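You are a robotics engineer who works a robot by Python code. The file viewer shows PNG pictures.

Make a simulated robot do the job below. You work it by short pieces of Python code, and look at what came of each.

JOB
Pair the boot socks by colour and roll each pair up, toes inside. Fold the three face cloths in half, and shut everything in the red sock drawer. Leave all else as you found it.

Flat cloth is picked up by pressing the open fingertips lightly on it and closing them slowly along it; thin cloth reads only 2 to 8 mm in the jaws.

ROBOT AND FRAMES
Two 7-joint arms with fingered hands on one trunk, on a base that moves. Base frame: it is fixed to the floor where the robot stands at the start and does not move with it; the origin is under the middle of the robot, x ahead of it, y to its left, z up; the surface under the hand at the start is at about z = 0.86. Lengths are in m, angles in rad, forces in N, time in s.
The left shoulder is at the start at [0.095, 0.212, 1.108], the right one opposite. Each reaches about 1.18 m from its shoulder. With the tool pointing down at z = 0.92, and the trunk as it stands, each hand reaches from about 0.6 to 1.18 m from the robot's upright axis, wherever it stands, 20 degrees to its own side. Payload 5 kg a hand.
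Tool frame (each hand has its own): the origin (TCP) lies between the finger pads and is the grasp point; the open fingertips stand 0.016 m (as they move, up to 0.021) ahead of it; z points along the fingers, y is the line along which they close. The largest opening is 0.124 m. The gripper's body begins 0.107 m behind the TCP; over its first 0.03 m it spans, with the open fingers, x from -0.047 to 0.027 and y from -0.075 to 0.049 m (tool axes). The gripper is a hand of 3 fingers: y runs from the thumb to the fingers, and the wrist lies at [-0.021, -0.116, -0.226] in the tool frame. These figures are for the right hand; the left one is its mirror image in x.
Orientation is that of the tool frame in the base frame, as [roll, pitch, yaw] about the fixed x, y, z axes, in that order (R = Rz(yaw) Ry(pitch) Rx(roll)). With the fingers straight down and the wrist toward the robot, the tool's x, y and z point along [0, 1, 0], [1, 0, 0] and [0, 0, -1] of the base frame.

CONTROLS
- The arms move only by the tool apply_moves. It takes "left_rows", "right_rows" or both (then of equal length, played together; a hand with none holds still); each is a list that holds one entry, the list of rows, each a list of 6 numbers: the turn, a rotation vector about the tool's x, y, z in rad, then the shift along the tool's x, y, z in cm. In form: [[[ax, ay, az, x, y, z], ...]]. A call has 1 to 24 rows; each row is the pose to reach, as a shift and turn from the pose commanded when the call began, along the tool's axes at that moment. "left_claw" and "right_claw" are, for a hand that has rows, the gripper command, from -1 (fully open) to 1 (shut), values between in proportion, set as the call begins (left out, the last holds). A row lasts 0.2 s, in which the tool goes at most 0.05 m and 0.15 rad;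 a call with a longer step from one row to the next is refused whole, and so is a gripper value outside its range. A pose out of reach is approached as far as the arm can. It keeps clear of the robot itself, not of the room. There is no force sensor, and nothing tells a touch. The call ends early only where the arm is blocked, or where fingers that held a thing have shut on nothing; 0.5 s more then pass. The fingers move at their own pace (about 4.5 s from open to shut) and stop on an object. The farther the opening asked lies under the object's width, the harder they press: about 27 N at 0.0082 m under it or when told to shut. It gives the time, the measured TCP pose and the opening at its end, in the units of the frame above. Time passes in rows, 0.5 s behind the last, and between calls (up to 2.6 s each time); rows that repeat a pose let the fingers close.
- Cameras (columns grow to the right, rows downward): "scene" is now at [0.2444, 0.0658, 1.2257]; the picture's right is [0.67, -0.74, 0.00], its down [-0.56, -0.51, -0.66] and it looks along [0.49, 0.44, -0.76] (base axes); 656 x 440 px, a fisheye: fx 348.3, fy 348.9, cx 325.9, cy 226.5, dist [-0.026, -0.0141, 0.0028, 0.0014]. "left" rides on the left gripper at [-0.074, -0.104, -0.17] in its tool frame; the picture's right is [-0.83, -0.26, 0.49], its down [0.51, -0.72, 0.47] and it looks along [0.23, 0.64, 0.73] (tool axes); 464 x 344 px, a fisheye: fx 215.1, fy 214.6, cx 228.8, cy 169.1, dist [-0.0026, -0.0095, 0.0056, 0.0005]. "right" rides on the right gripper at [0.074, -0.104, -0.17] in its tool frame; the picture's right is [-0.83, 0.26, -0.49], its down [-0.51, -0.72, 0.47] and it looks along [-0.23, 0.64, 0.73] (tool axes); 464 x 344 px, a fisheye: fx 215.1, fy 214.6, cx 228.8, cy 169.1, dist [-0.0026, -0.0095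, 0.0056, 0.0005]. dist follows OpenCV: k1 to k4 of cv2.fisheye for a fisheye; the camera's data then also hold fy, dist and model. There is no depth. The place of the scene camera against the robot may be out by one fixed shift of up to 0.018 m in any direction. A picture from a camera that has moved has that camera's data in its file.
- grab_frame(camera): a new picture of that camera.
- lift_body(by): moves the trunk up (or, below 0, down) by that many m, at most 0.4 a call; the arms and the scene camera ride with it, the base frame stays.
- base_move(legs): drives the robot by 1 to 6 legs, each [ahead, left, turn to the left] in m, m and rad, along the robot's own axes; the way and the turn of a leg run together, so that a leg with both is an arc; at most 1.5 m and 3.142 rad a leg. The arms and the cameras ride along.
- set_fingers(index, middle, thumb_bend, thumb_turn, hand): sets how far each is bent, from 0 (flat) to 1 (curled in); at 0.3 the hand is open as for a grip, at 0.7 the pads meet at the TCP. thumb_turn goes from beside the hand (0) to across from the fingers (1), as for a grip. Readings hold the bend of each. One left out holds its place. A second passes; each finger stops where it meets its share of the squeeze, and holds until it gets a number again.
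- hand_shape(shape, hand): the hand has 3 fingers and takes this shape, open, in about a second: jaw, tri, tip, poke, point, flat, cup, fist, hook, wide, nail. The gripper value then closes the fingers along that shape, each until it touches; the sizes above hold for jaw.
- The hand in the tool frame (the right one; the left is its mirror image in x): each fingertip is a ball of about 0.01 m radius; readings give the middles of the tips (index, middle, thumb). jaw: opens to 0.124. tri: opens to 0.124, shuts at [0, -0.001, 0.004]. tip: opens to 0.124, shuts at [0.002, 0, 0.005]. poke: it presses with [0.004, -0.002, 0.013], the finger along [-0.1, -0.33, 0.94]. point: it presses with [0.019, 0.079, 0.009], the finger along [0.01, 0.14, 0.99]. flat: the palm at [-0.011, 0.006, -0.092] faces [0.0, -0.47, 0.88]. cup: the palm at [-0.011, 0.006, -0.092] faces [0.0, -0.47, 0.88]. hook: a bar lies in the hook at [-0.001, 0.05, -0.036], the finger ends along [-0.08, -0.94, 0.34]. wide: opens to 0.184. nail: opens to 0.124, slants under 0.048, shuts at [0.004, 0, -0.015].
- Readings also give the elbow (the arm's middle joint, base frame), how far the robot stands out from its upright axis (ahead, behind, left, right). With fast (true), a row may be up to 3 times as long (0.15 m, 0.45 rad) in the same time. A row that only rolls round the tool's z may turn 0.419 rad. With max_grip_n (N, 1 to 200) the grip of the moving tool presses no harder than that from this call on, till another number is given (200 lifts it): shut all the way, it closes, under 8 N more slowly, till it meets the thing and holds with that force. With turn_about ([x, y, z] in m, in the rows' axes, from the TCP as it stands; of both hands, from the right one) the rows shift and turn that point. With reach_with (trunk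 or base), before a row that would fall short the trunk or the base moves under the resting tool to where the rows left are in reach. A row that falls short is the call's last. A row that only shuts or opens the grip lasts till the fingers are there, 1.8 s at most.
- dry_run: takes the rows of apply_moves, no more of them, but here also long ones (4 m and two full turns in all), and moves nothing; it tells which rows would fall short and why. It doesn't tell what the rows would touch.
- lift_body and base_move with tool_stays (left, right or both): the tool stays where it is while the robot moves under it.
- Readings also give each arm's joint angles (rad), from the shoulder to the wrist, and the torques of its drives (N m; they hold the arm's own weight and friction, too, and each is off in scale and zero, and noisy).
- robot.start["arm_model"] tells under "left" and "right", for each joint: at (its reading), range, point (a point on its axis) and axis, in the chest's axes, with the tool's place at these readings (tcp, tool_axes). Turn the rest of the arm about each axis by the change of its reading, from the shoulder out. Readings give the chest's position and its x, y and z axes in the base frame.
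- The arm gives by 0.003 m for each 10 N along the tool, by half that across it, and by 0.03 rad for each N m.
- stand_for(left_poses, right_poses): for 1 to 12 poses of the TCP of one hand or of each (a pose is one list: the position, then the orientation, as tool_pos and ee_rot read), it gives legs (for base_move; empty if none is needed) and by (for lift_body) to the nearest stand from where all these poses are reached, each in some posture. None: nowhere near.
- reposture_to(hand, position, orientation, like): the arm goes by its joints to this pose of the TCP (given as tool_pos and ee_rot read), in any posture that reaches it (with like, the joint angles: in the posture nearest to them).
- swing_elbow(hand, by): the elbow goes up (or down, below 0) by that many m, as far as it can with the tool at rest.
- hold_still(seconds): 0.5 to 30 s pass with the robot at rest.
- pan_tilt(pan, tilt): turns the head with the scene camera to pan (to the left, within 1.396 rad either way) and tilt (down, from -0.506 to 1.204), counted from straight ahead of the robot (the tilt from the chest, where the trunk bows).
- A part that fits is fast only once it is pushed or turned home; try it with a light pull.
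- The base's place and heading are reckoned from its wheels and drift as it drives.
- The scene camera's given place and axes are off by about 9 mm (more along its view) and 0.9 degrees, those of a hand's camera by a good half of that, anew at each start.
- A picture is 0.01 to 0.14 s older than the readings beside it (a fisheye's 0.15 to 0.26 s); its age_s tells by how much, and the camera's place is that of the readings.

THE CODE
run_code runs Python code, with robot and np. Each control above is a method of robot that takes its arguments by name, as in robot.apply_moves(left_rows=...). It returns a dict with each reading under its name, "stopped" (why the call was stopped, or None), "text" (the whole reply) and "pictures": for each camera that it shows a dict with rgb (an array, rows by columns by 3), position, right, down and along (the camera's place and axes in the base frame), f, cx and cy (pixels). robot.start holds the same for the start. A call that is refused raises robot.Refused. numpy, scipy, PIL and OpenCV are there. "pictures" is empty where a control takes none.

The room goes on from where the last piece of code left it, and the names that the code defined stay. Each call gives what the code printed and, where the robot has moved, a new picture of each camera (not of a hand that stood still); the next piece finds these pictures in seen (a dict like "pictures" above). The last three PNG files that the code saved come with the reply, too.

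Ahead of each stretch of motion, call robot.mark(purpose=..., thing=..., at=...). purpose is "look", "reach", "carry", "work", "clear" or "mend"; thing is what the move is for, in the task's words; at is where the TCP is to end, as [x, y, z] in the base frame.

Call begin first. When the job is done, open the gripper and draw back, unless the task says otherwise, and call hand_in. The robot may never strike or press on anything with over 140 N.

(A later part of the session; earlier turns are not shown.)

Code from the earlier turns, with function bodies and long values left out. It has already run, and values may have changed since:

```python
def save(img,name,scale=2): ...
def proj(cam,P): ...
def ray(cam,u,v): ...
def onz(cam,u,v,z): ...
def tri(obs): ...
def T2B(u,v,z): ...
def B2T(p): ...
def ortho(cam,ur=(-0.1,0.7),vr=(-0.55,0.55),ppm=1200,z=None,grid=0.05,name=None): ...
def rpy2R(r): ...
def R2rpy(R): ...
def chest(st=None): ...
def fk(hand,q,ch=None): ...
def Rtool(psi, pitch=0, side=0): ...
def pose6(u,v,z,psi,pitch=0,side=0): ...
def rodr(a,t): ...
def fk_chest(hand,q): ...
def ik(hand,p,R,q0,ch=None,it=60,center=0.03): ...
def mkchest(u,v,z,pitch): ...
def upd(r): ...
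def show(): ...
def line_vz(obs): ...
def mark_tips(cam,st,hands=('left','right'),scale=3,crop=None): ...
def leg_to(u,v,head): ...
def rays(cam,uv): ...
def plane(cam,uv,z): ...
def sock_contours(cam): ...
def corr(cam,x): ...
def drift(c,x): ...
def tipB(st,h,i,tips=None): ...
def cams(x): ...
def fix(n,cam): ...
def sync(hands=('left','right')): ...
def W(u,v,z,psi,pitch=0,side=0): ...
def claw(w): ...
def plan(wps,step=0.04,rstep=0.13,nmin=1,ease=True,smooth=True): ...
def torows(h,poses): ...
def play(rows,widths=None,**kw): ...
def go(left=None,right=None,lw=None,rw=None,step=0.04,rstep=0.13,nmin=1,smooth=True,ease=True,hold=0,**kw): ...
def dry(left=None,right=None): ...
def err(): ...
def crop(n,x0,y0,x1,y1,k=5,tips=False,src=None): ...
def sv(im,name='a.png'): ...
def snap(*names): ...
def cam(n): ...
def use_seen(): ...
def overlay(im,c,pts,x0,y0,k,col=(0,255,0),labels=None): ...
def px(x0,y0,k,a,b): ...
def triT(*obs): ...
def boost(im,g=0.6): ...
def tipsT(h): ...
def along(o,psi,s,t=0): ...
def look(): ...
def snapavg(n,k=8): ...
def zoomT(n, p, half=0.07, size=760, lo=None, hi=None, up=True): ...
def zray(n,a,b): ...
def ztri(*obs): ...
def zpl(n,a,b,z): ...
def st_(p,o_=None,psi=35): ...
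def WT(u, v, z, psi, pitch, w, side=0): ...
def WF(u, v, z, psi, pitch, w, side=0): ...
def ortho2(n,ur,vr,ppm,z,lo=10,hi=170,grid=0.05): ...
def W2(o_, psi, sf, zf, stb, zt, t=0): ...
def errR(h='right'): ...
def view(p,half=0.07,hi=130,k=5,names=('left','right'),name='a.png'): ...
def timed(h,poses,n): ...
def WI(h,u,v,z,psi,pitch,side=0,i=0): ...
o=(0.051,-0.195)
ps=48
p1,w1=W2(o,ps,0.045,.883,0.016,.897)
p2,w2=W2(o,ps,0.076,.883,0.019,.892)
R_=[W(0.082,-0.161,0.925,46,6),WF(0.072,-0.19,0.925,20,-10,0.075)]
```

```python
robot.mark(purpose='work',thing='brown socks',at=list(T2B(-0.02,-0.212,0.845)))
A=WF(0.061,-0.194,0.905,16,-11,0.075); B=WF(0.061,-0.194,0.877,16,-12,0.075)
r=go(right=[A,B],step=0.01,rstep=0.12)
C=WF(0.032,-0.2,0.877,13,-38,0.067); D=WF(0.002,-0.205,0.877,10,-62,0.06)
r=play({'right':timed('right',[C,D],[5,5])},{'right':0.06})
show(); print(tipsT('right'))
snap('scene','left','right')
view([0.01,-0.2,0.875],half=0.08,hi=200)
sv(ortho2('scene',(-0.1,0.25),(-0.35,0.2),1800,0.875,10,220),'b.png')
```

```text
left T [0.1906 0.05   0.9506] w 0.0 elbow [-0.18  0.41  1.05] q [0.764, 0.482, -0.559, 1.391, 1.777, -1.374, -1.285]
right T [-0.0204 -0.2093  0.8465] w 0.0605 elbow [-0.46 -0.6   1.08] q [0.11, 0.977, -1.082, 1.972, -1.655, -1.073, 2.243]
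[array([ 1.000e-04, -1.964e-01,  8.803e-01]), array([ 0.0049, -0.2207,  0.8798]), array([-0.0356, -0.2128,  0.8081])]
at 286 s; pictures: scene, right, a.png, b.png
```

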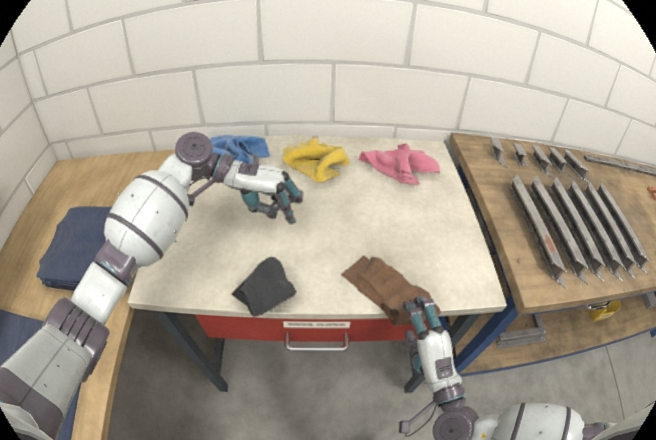

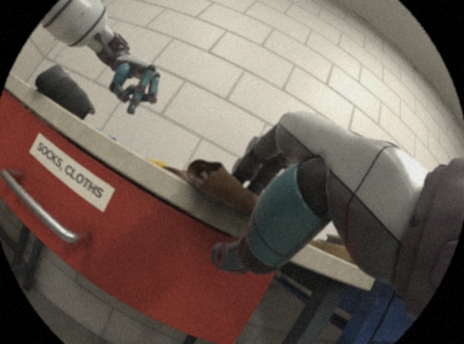

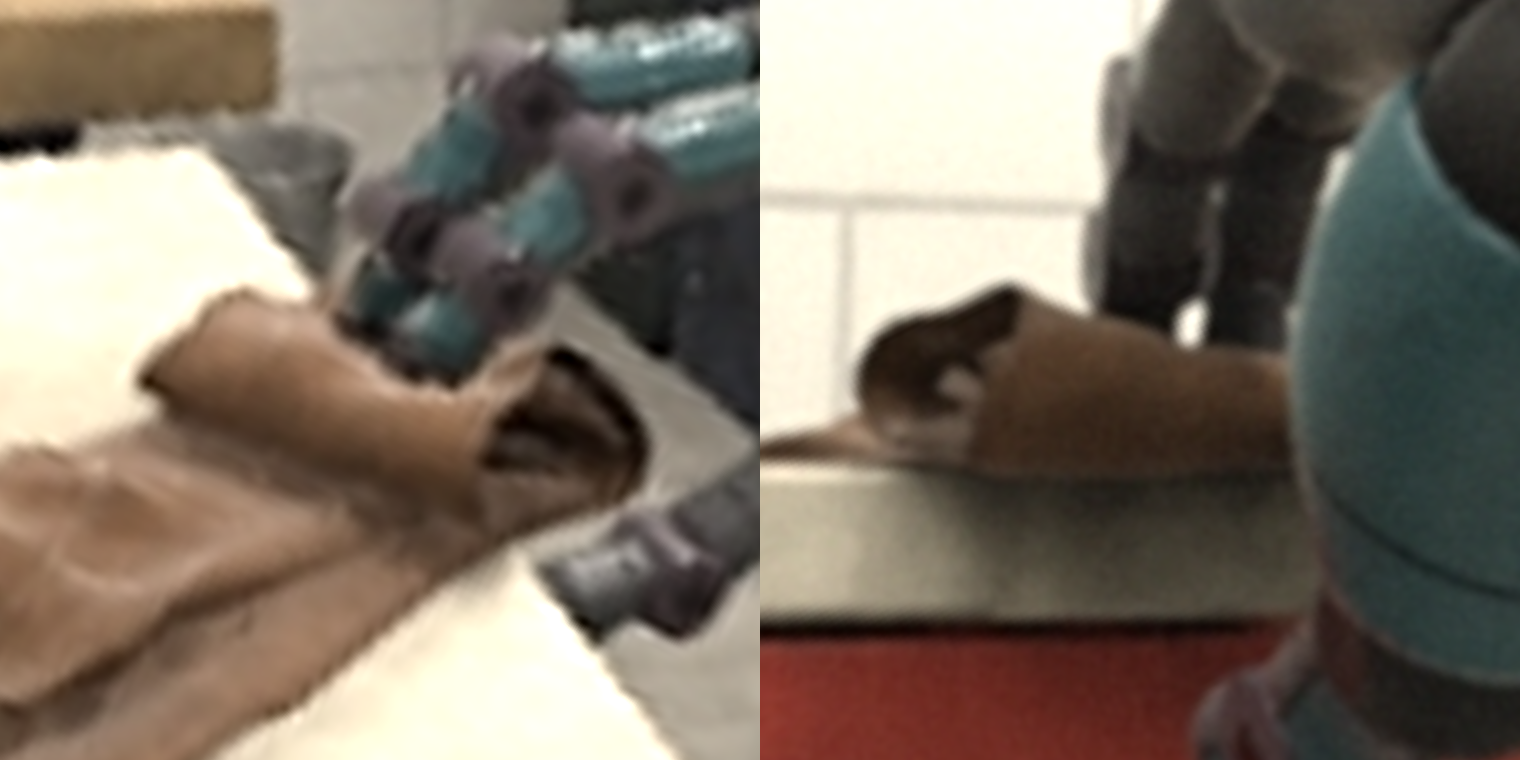

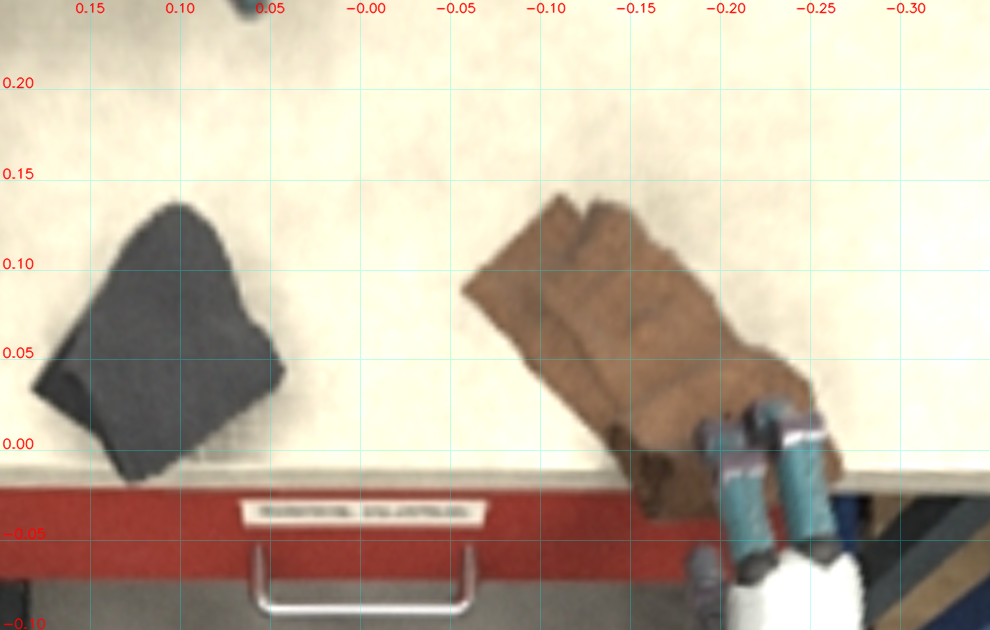

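```python
oe=(0.0,-0.208); ps=10
pB,_=W2(oe,ps,0.001,.877,-0.018,.835);pC,_=W2(oe,ps,-0.001,.881,-0.015,.853);pD=WT(-.014,-0.21,.862,ps,-63,0)
robot.mark(purpose='work',thing='brown socks',at=list(T2B(-0.008,-0.21,0.873)))
r=play({'right':timed('right',[pB,pC,pD,pD],[6,3,3,3])},{'right':0})
show(); print(tipsT('right'))
```

```text
left T [0.1908 0.0498 0.9504] w 0.0 elbow [-0.18  0.41  1.05] q [0.764, 0.482, -0.559, 1.391, 1.777, -1.374, -1.285]
right T [-0.0124 -0.2103  0.8729] w 0.033 elbow [-0.46 -0.6   1.09] q [0.115, 1.002, -1.061, 2.021, -1.63, -1.063, 2.222]
[array([ 0.0076, -0.1976,  0.907 ]), array([ 0.0115, -0.2214,  0.9055]), array([-0.0139, -0.2086,  0.8604])]
at 290 s; pictures: scene, right
```

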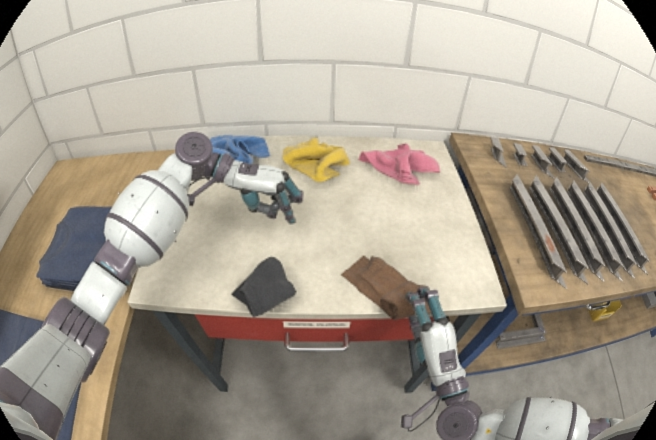

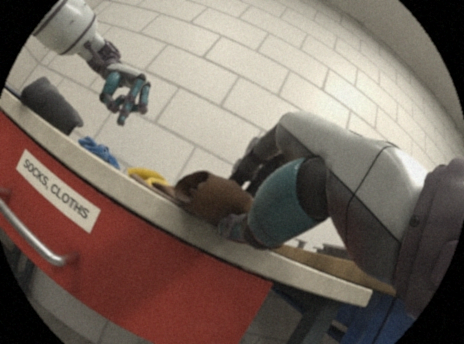

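```python
snap('scene','left','right')
view([0.0,-0.2,0.875],half=0.08,hi=200)
```

```text
at 291 s; pictures: a.png
```

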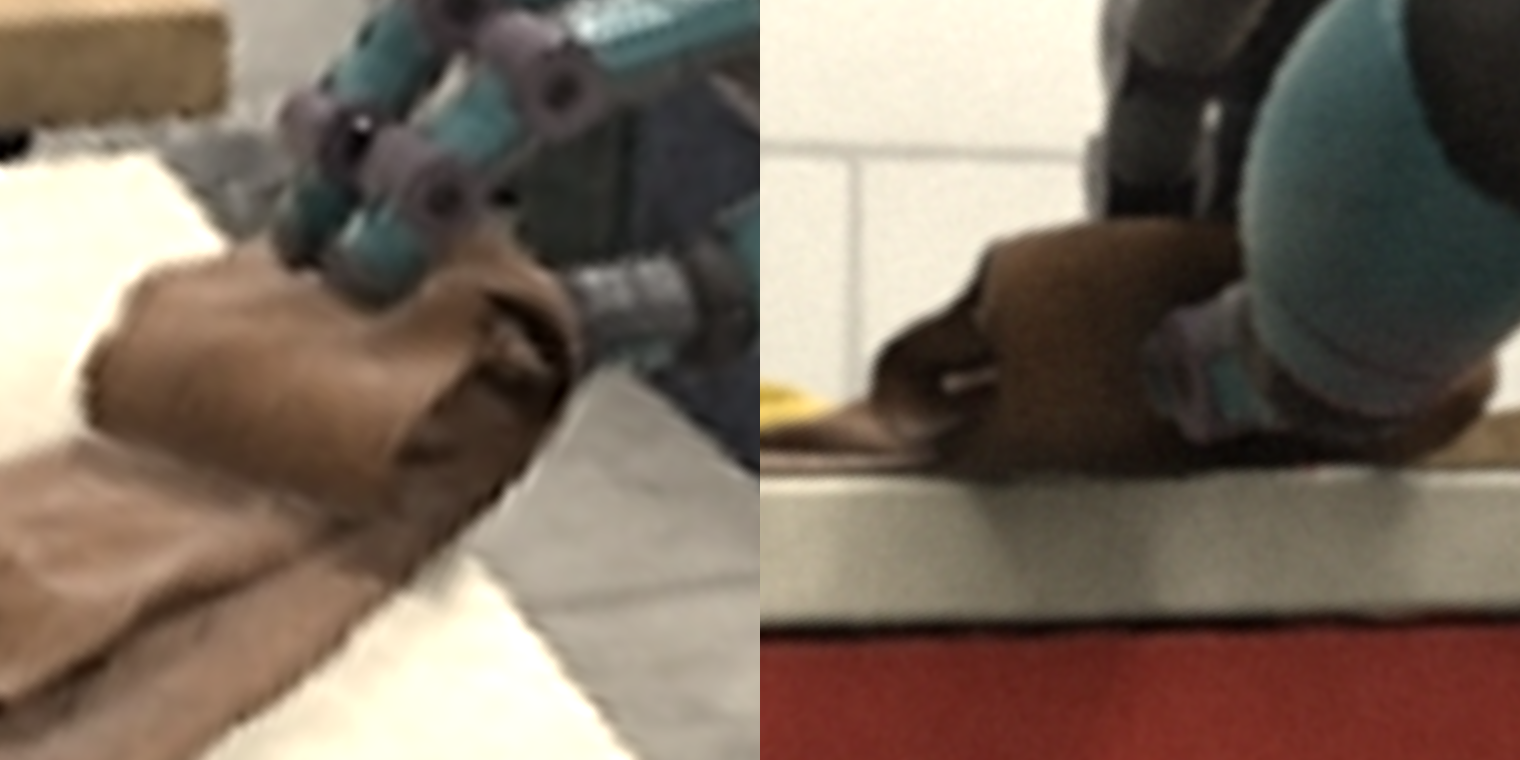

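```python
robot.mark(purpose='work',thing='brown socks',at=list(T2B(0.068,-0.16,0.908)))
R_=[W(-.008,-0.21,.90,12,-40),W(.005,-0.207,.921,19,-5),W(.032,-0.192,.928,31,25),W(.05,-0.177,.921,39,40),W(.066,-0.161,.908,43,48)]
r=go(right=R_,step=0.013,rstep=0.14)
show(); print(tipsT('right'))
snap('scene','left','right')
view([0.06,-0.17,0.885],half=0.08,hi=200)
sv(ortho2('scene',(-0.1,0.25),(-0.35,0.2),1800,0.87,10,220),'b.png')
```

```text
left T [0.1909 0.05   0.9504] w 0.0 elbow [-0.18  0.41  1.05] q [0.766, 0.483, -0.559, 1.393, 1.777, -1.374, -1.283]
right T [ 0.0666 -0.1615  0.9076] w 0.0153 elbow [-0.11 -0.47  1.18] q [1.18, 0.623, -1.346, 1.686, 1.197, -1.714, 0.265]
[array([ 0.0723, -0.1441,  0.8816]), array([ 0.09  , -0.1604,  0.8826]), array([ 0.0685, -0.1585,  0.9023])]
at 302 s; pictures: scene, right, a.png, b.png
```

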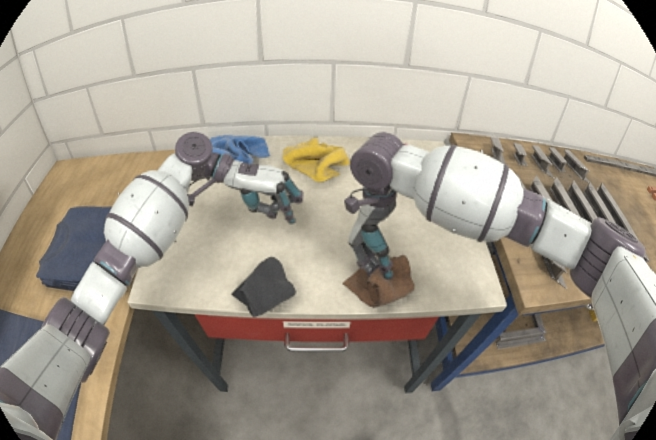

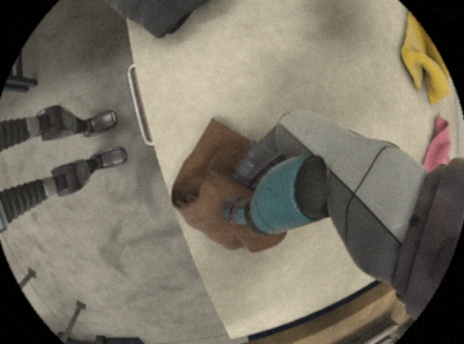

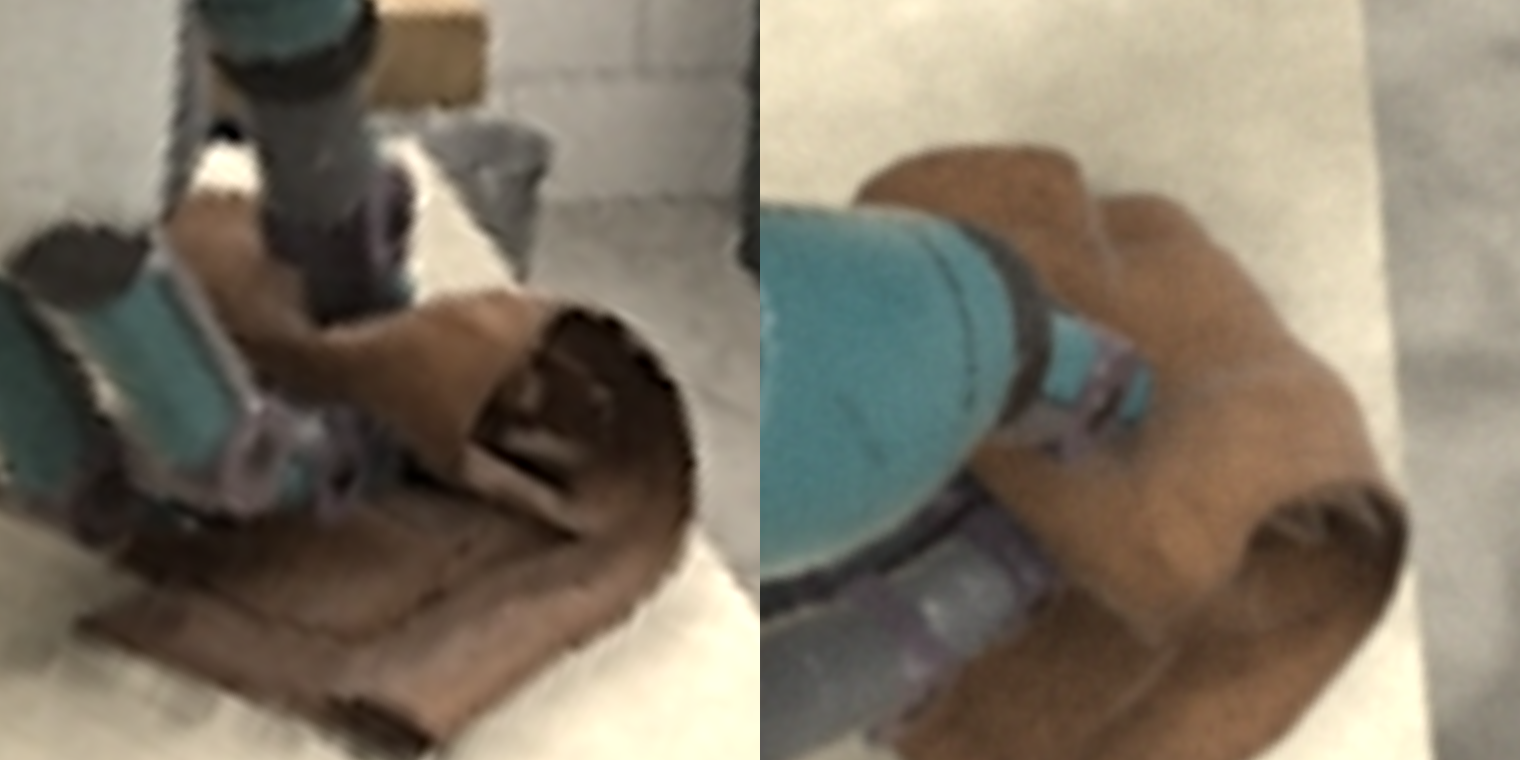

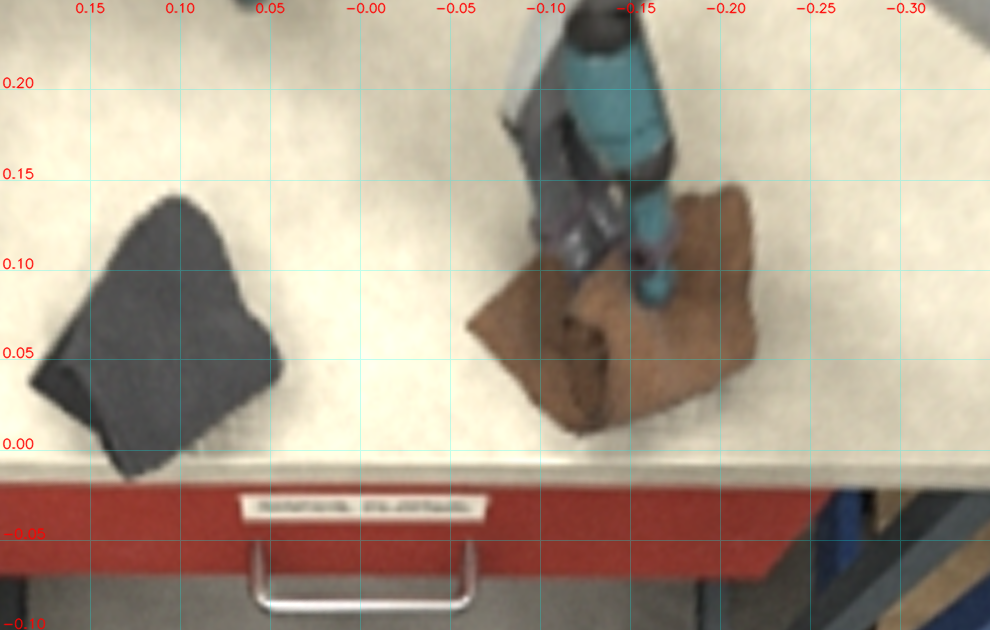

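```python
robot.mark(purpose='work',thing='brown socks',at=list(T2B(0.105,-0.105,0.895)))
r=go(right=[W(.07,-0.152,.913,44,48),W(.079,-0.133,.912,46,48)],step=0.007,rstep=0.14)
show(); print(tipsT('right'))
snap('scene','left','right')
view([0.07,-0.15,0.885],half=0.08,hi=200)
sv(ortho2('scene',(-0.1,0.25),(-0.35,0.2),1800,0.87,10,220),'b.png')
```

```text
left T [0.1908 0.0498 0.9502] w 0.0 elbow [-0.18  0.41  1.05] q [0.766, 0.483, -0.559, 1.393, 1.777, -1.374, -1.283]
right T [ 0.0803 -0.1332  0.9112] w 0.0153 elbow [-0.1  -0.45  1.18] q [1.196, 0.559, -1.353, 1.644, 1.187, -1.724, 0.234]
[array([ 0.0852, -0.1155,  0.8853]), array([ 0.1037, -0.1309,  0.8863]), array([ 0.082 , -0.1302,  0.9059])]
at 303 s; pictures: scene, right, a.png, b.png
```

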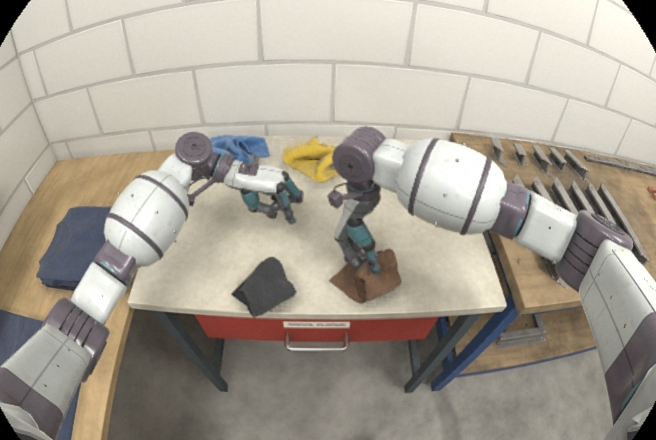

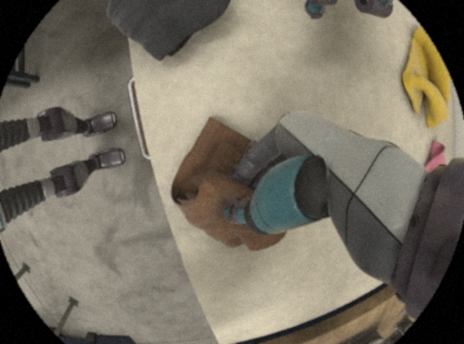

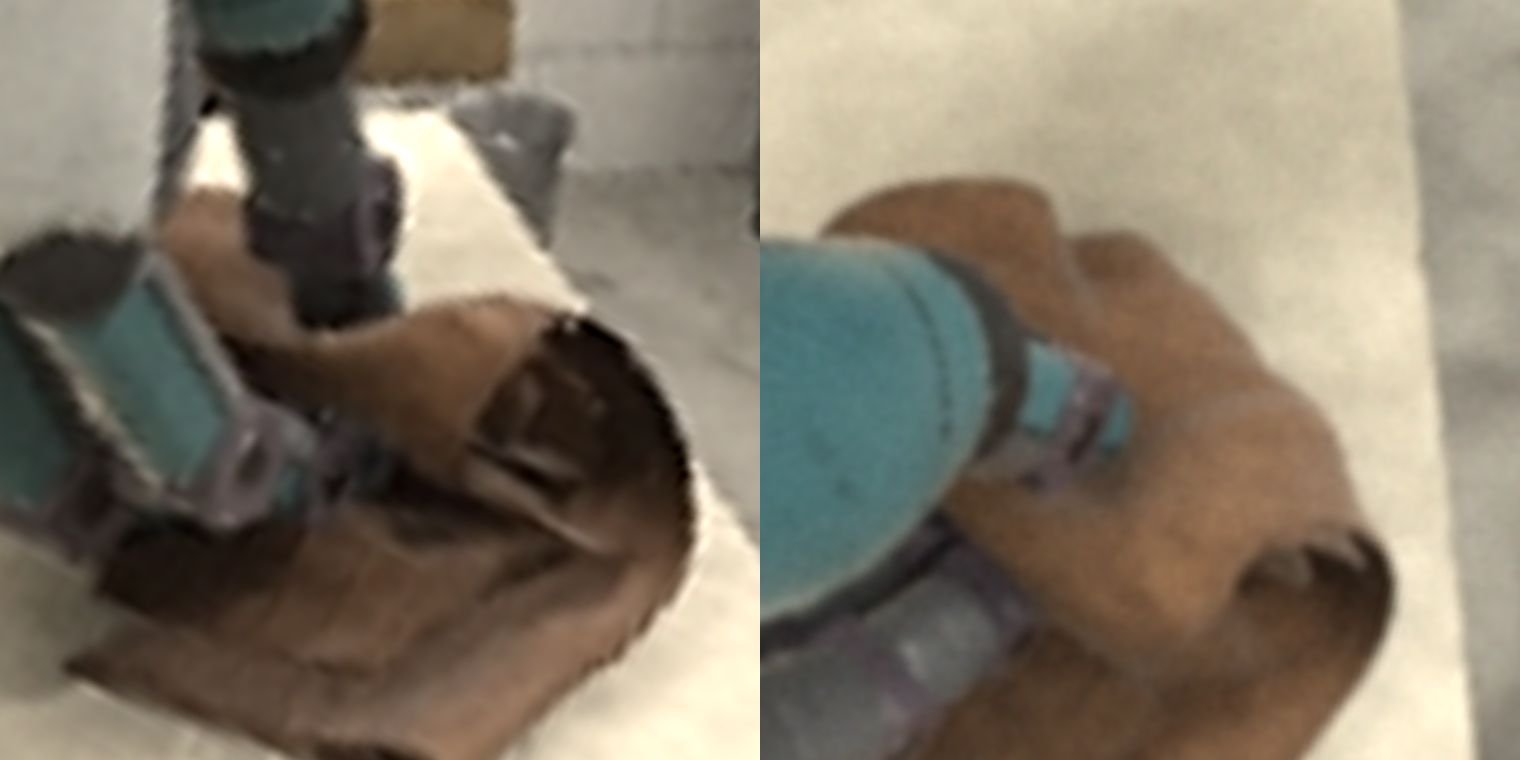

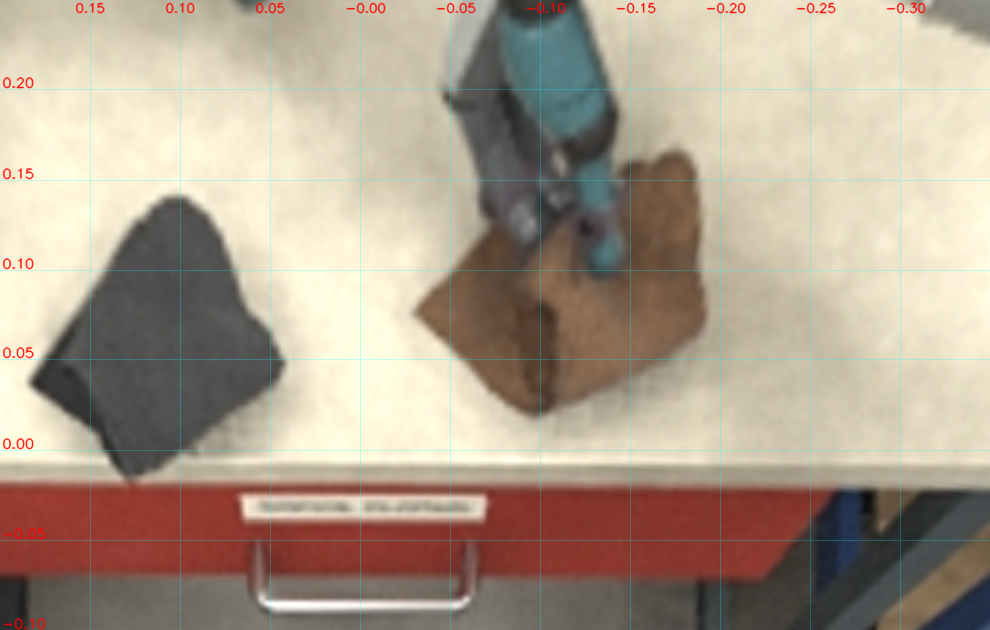

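```python
o=(0.082,-0.130); ps=48
robot.mark(purpose='clear',thing='brown socks',at=list(T2B(0.11,-0.10,0.95)))
p1,w1=W2(o,ps,0.038,.886,0.004,.902)
p2,w2=W2(o,ps,0.072,.887,0.008,.897)
print(w1,w2)
r=play({'right':timed('right',[p1,p2,p2],[4,5,1])},{'right':w2})
show(); print(tipsT('right'))
snap('scene','left','right')
view([0.08,-0.13,0.885],half=0.08,hi=200)
sv(ortho2('scene',(-0.1,0.25),(-0.35,0.2),1800,0.88,10,220),'b.png')
```

```text
0.017576588456111878 0.04477653896280659
left T [0.1906 0.0497 0.9503] w 0.0 elbow [-0.18  0.41  1.05] q [0.764, 0.482, -0.559, 1.391, 1.777, -1.374, -1.285]
right T [ 0.1099 -0.1005  0.896 ] w 0.0459 elbow [-0.19 -0.53  1.15] q [1.0, 0.78, -1.208, 1.902, 0.969, -1.096, 0.204]
[array([ 0.1236, -0.0716,  0.8867]), array([ 0.1421, -0.088 ,  0.8863]), array([ 0.0872, -0.1257,  0.898 ])]
at 308 s; pictures: scene, right, a.png, b.png
```

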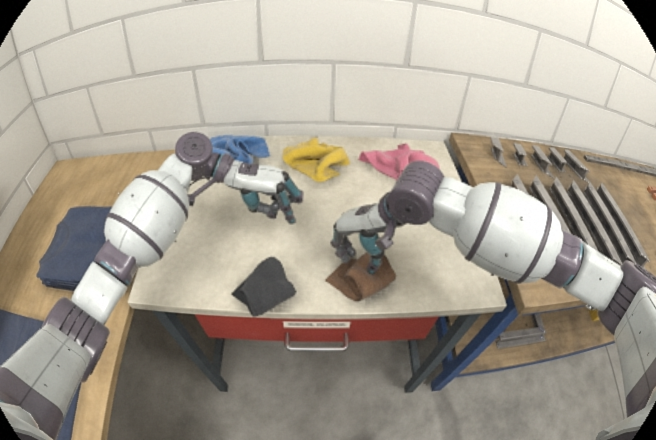

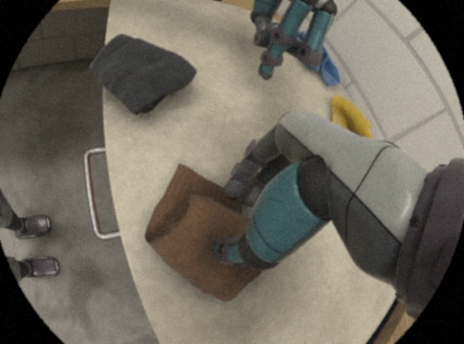

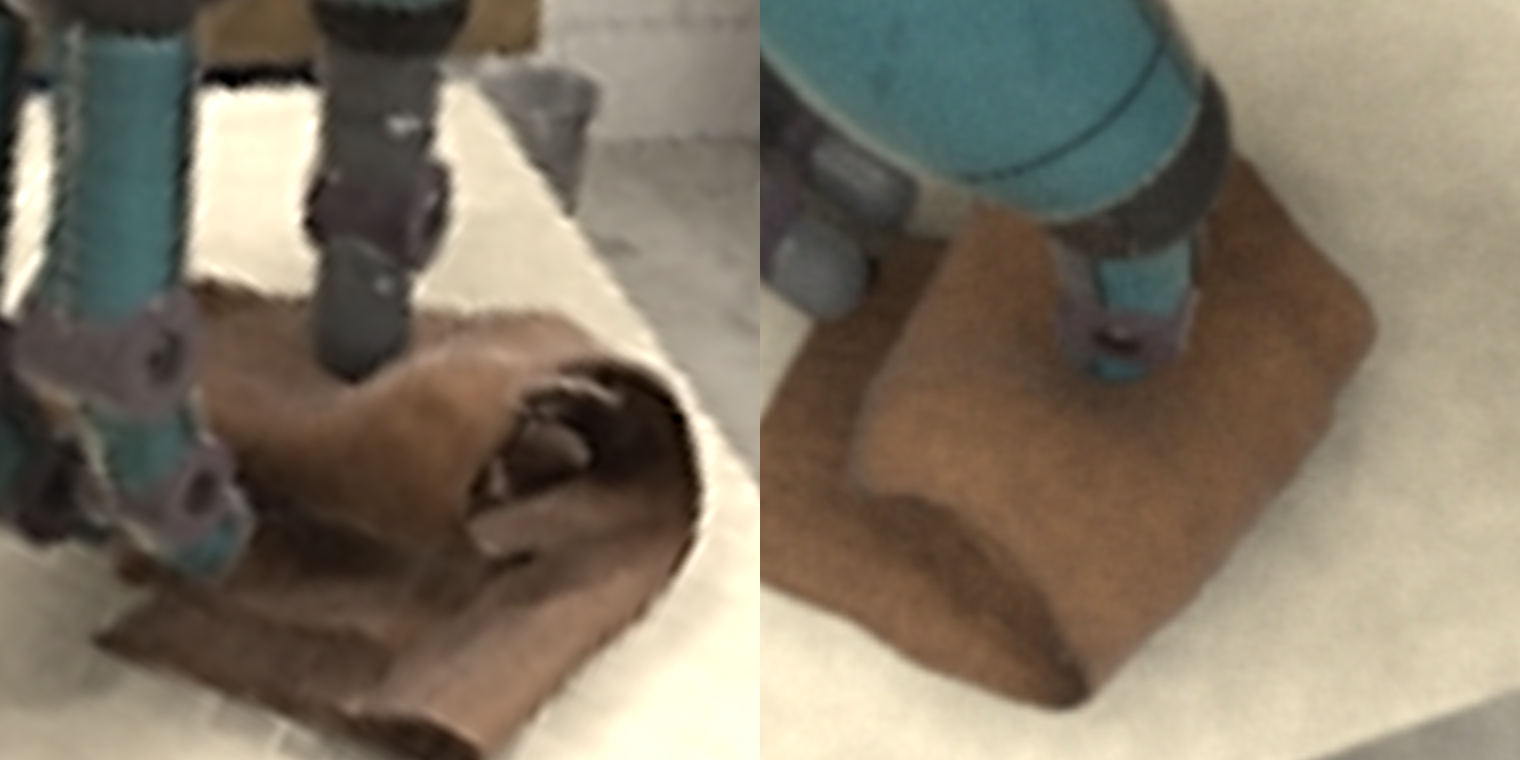

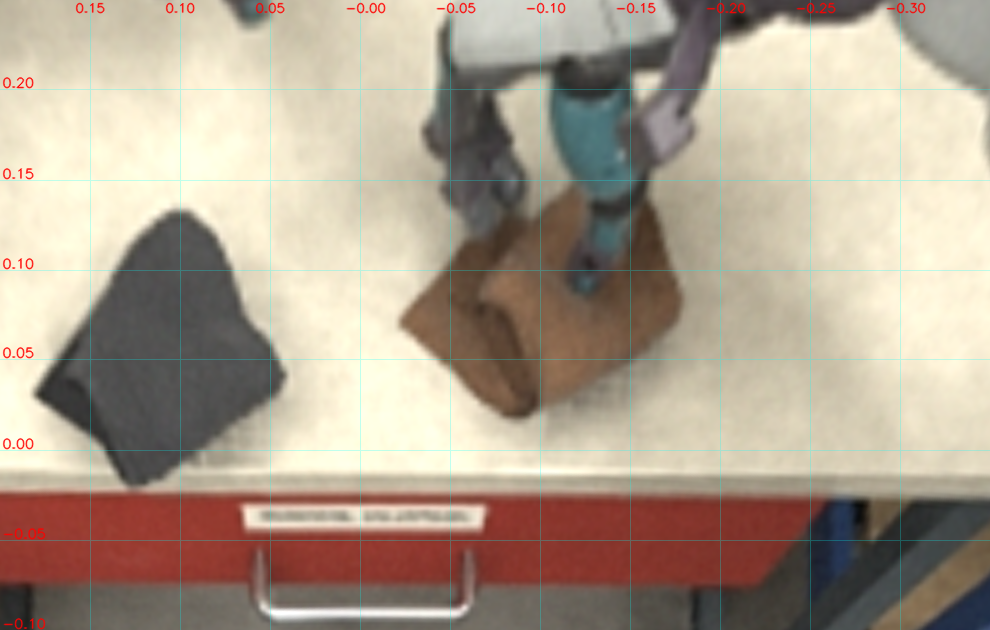

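```python
snapavg('scene',8)
im=ortho2('scene',(0.35,0.7),(-0.45,0.42),1750,0.875,10,240,0.05)
sv(im,'a.png')
c=cam('scene'); print(B2T(c['position']))
sv(crop('scene',195,125,450,195,6),'b.png')
```

```text
[-3.45915114e-01  4.55526581e-04  1.51425412e+00]
at 308 s; pictures: a.png, b.png
```

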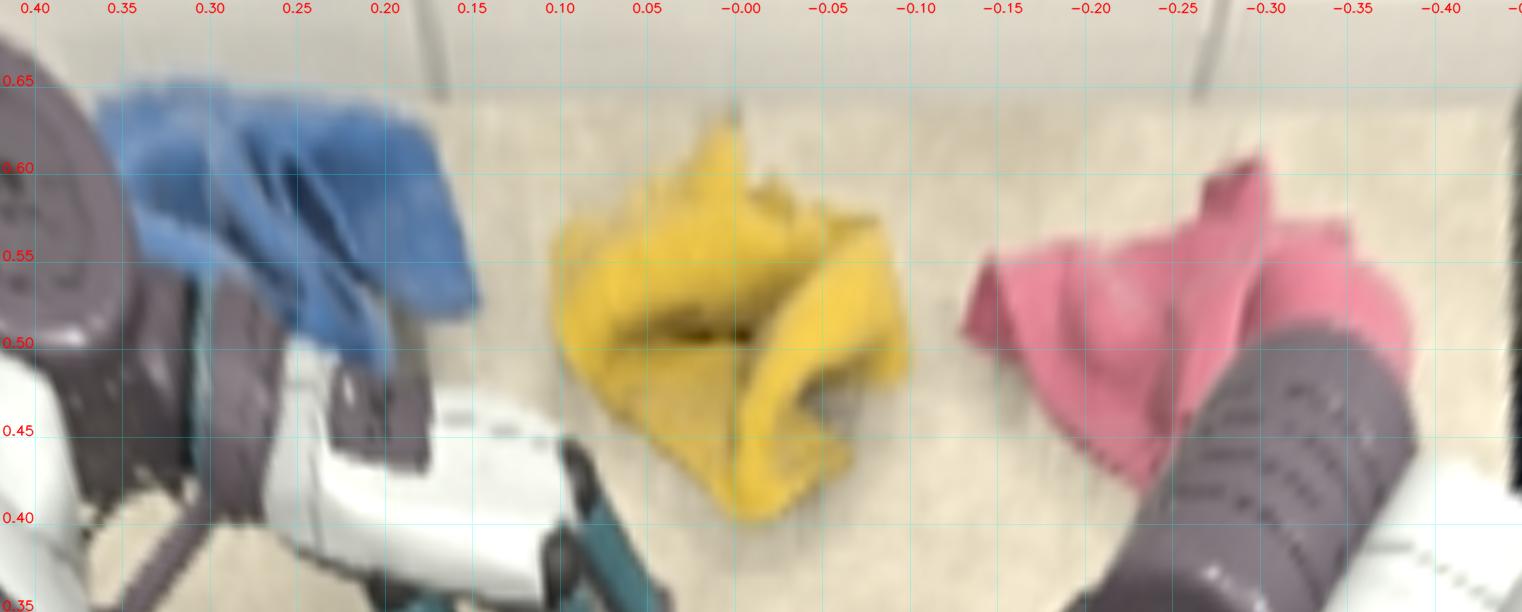

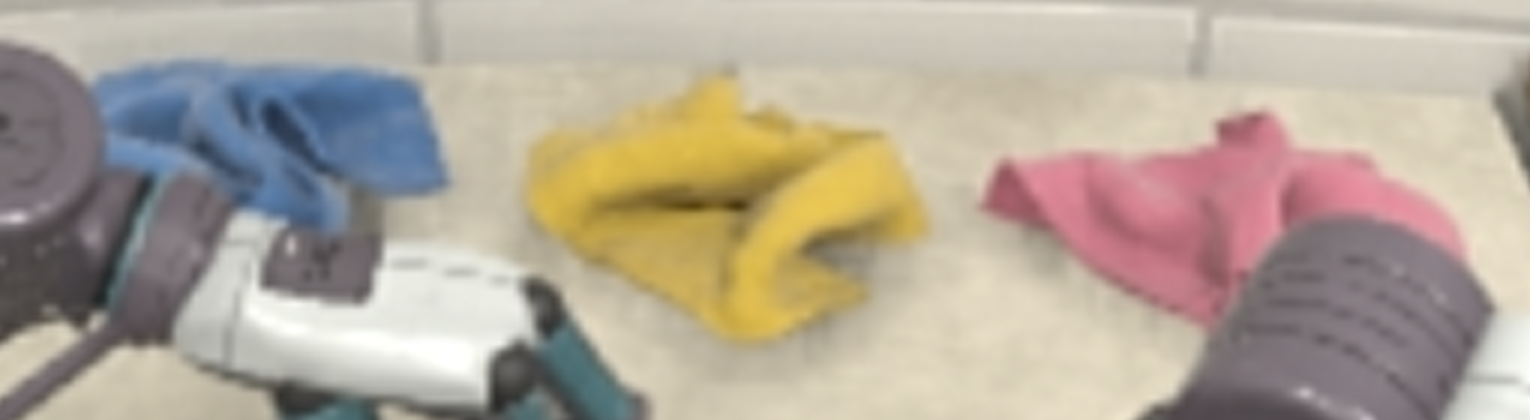

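```python
robot.mark(purpose='reach',thing='yellow face cloth',at=list(T2B(0.46,-0.15,0.96)))
L=[W(0.2,0.06,0.965,-92,-26),W(0.32,0.14,0.975,-55,-10),W(0.46,0.16,0.965,-15,5)]
R_=[W(0.11,-0.10,0.935,48,10),W(0.28,-0.14,0.975,32,6),W(0.46,-0.15,0.96,15,5)]
d=dry(left=L,right=R_)
```

```text
every row is in reach
left fingertips at the last pose, as now bent (base frame): [[0.889, 0.67, 0.962], [0.887, 0.688, 1.023], [0.889, 0.667, 1.016]]
right fingertips at the last pose, as now bent (base frame): [[1.013, 0.406, 0.951], [1.028, 0.386, 0.951], [0.965, 0.362, 0.958]]
at 308 s; pictures: scene
```

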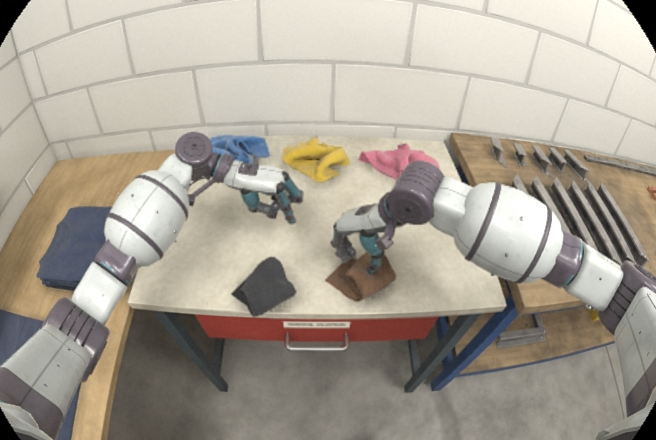

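```python
robot.mark(purpose='reach',thing='yellow face cloth',at=list(T2B(0.46,-0.15,0.96)))
r=robot.hand_shape(shape='jaw',hand='left'); upd(r)
r=go(left=L,right=R_,lw=0.04,rw=0.04,step=0.04,rstep=0.13)
show()
snapavg('scene',4);snapavg('left',6);snapavg('right',6)
for n in ('left','right'): print(B2T(cam(n)['position']))
view([0.5,0.0,0.88],half=0.14,hi=240)
sv(ortho2('scene',(-0.1,0.25),(-0.35,0.2),1800,0.88,10,220),'b.png')
```

```text
left T [0.4606 0.1607 0.9657] w 0.0418 elbow [-0.05  0.33  1.16] q [1.164, 0.319, -0.726, 0.932, 0.724, -1.155, 0.087]
right T [ 0.4615 -0.1508  0.9582] w 0.0408 elbow [-0.04 -0.35  1.21] q [1.3, 0.342, -1.1, 0.878, 0.967, -1.025, 0.202]
[0.35762068 0.11265383 1.14146572]
[ 0.35617426 -0.09947197  1.14305994]
at 313 s; pictures: scene, right, left, a.png, b.png
```

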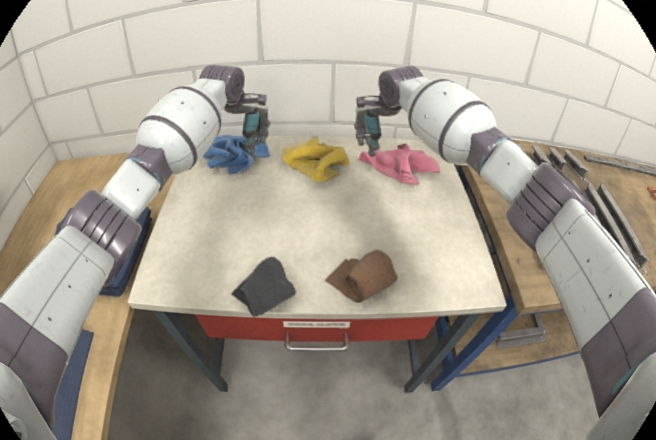

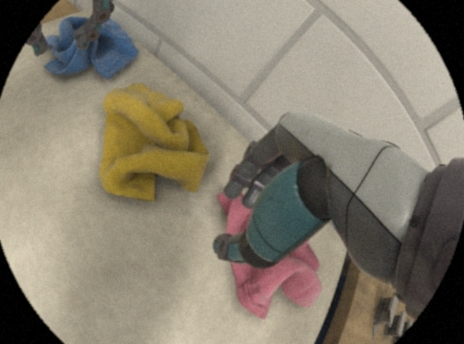

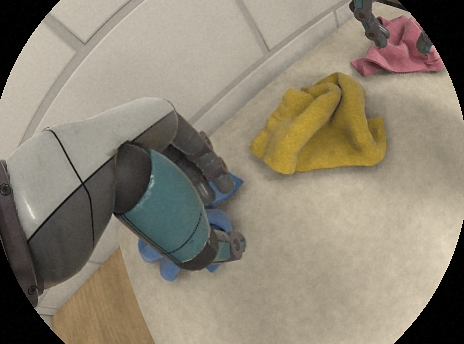

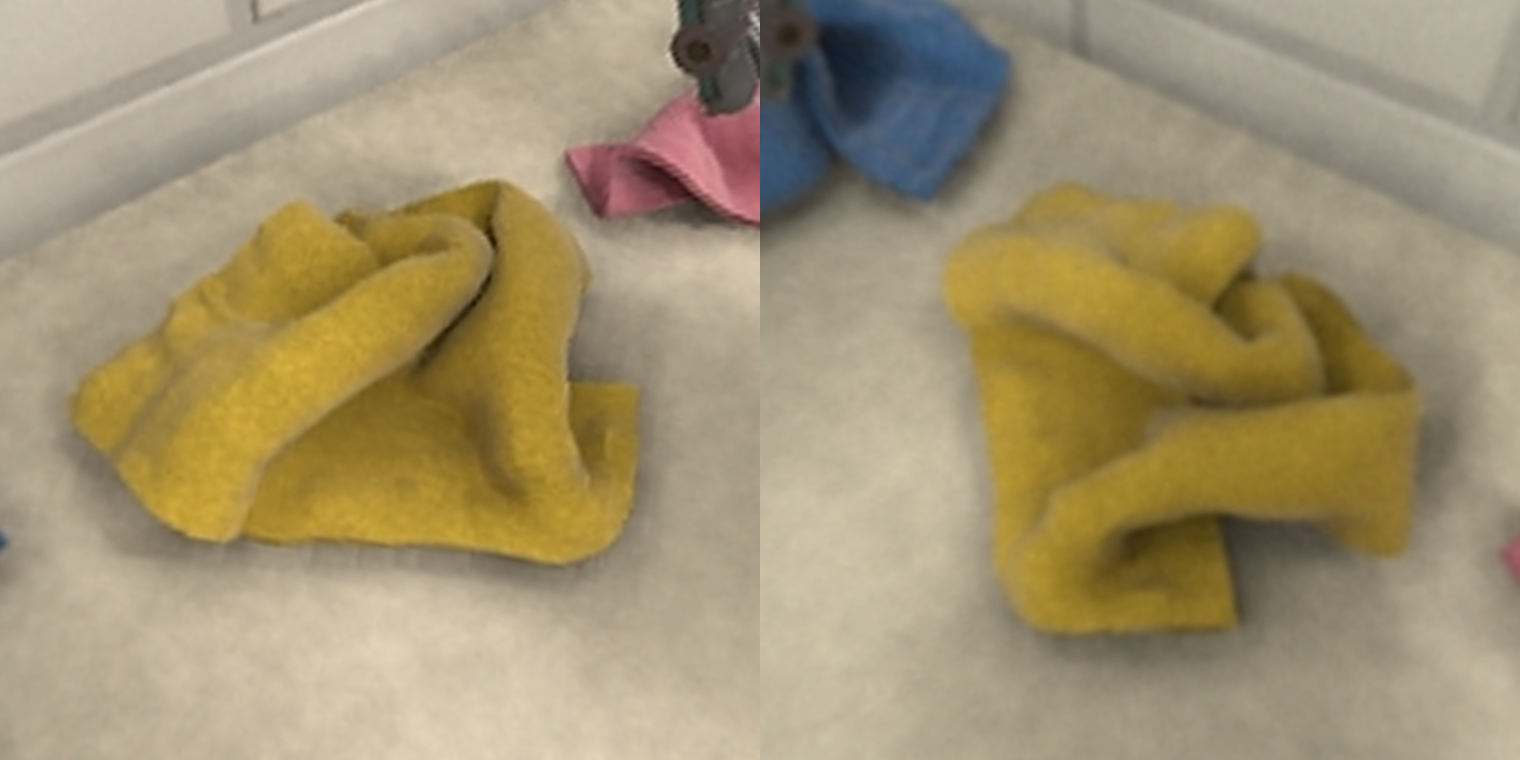

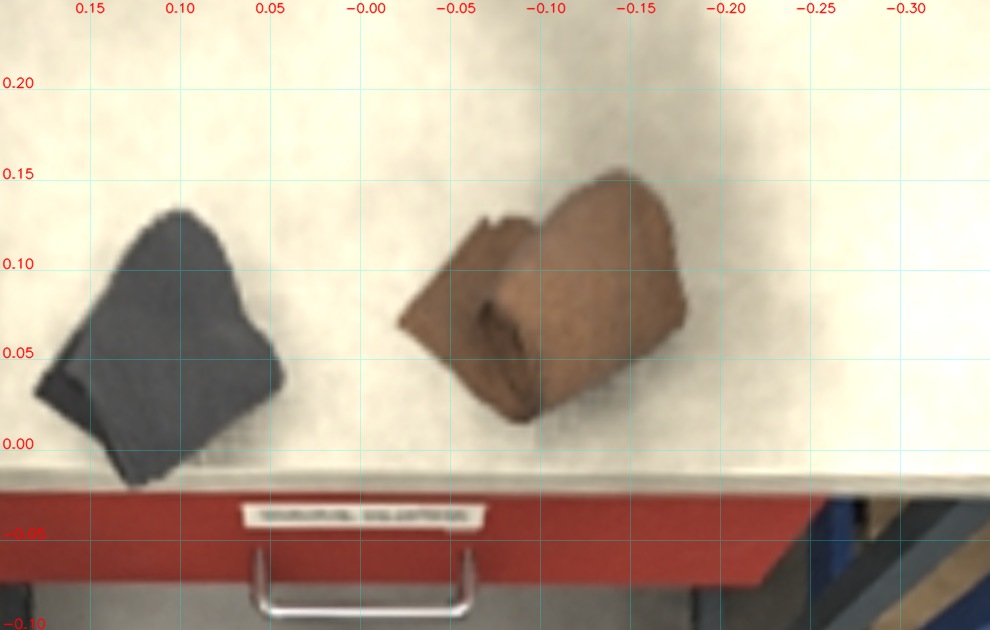

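```python
snapavg('left',16);snapavg('right',16)
import cv2
def enh(n,p,half,size=1000,lo=2,hi=98,ch=None):
    im=np.array(zoomT(n,p,half,size,0,255))
    g=im.astype(np.float32)
    y=g[...,:3].mean(2) if ch is None else g[...,ch]
    bl=cv2.GaussianBlur(y,(0,0),size/40)
    k=(0.55*y+ 1.6*(y-bl)+0.45*y.mean())/(y+1)
    return np.clip(g*k[...,None]*1.25,0,255).astype(np.uint8)
sv(enh('left',[0.5,0.0,0.88],0.125,1200),'a.png')
sv(enh('right',[0.5,0.0,0.88],0.125,1200),'b.png')
```

```text
at 313 s; pictures: a.png, b.png
```

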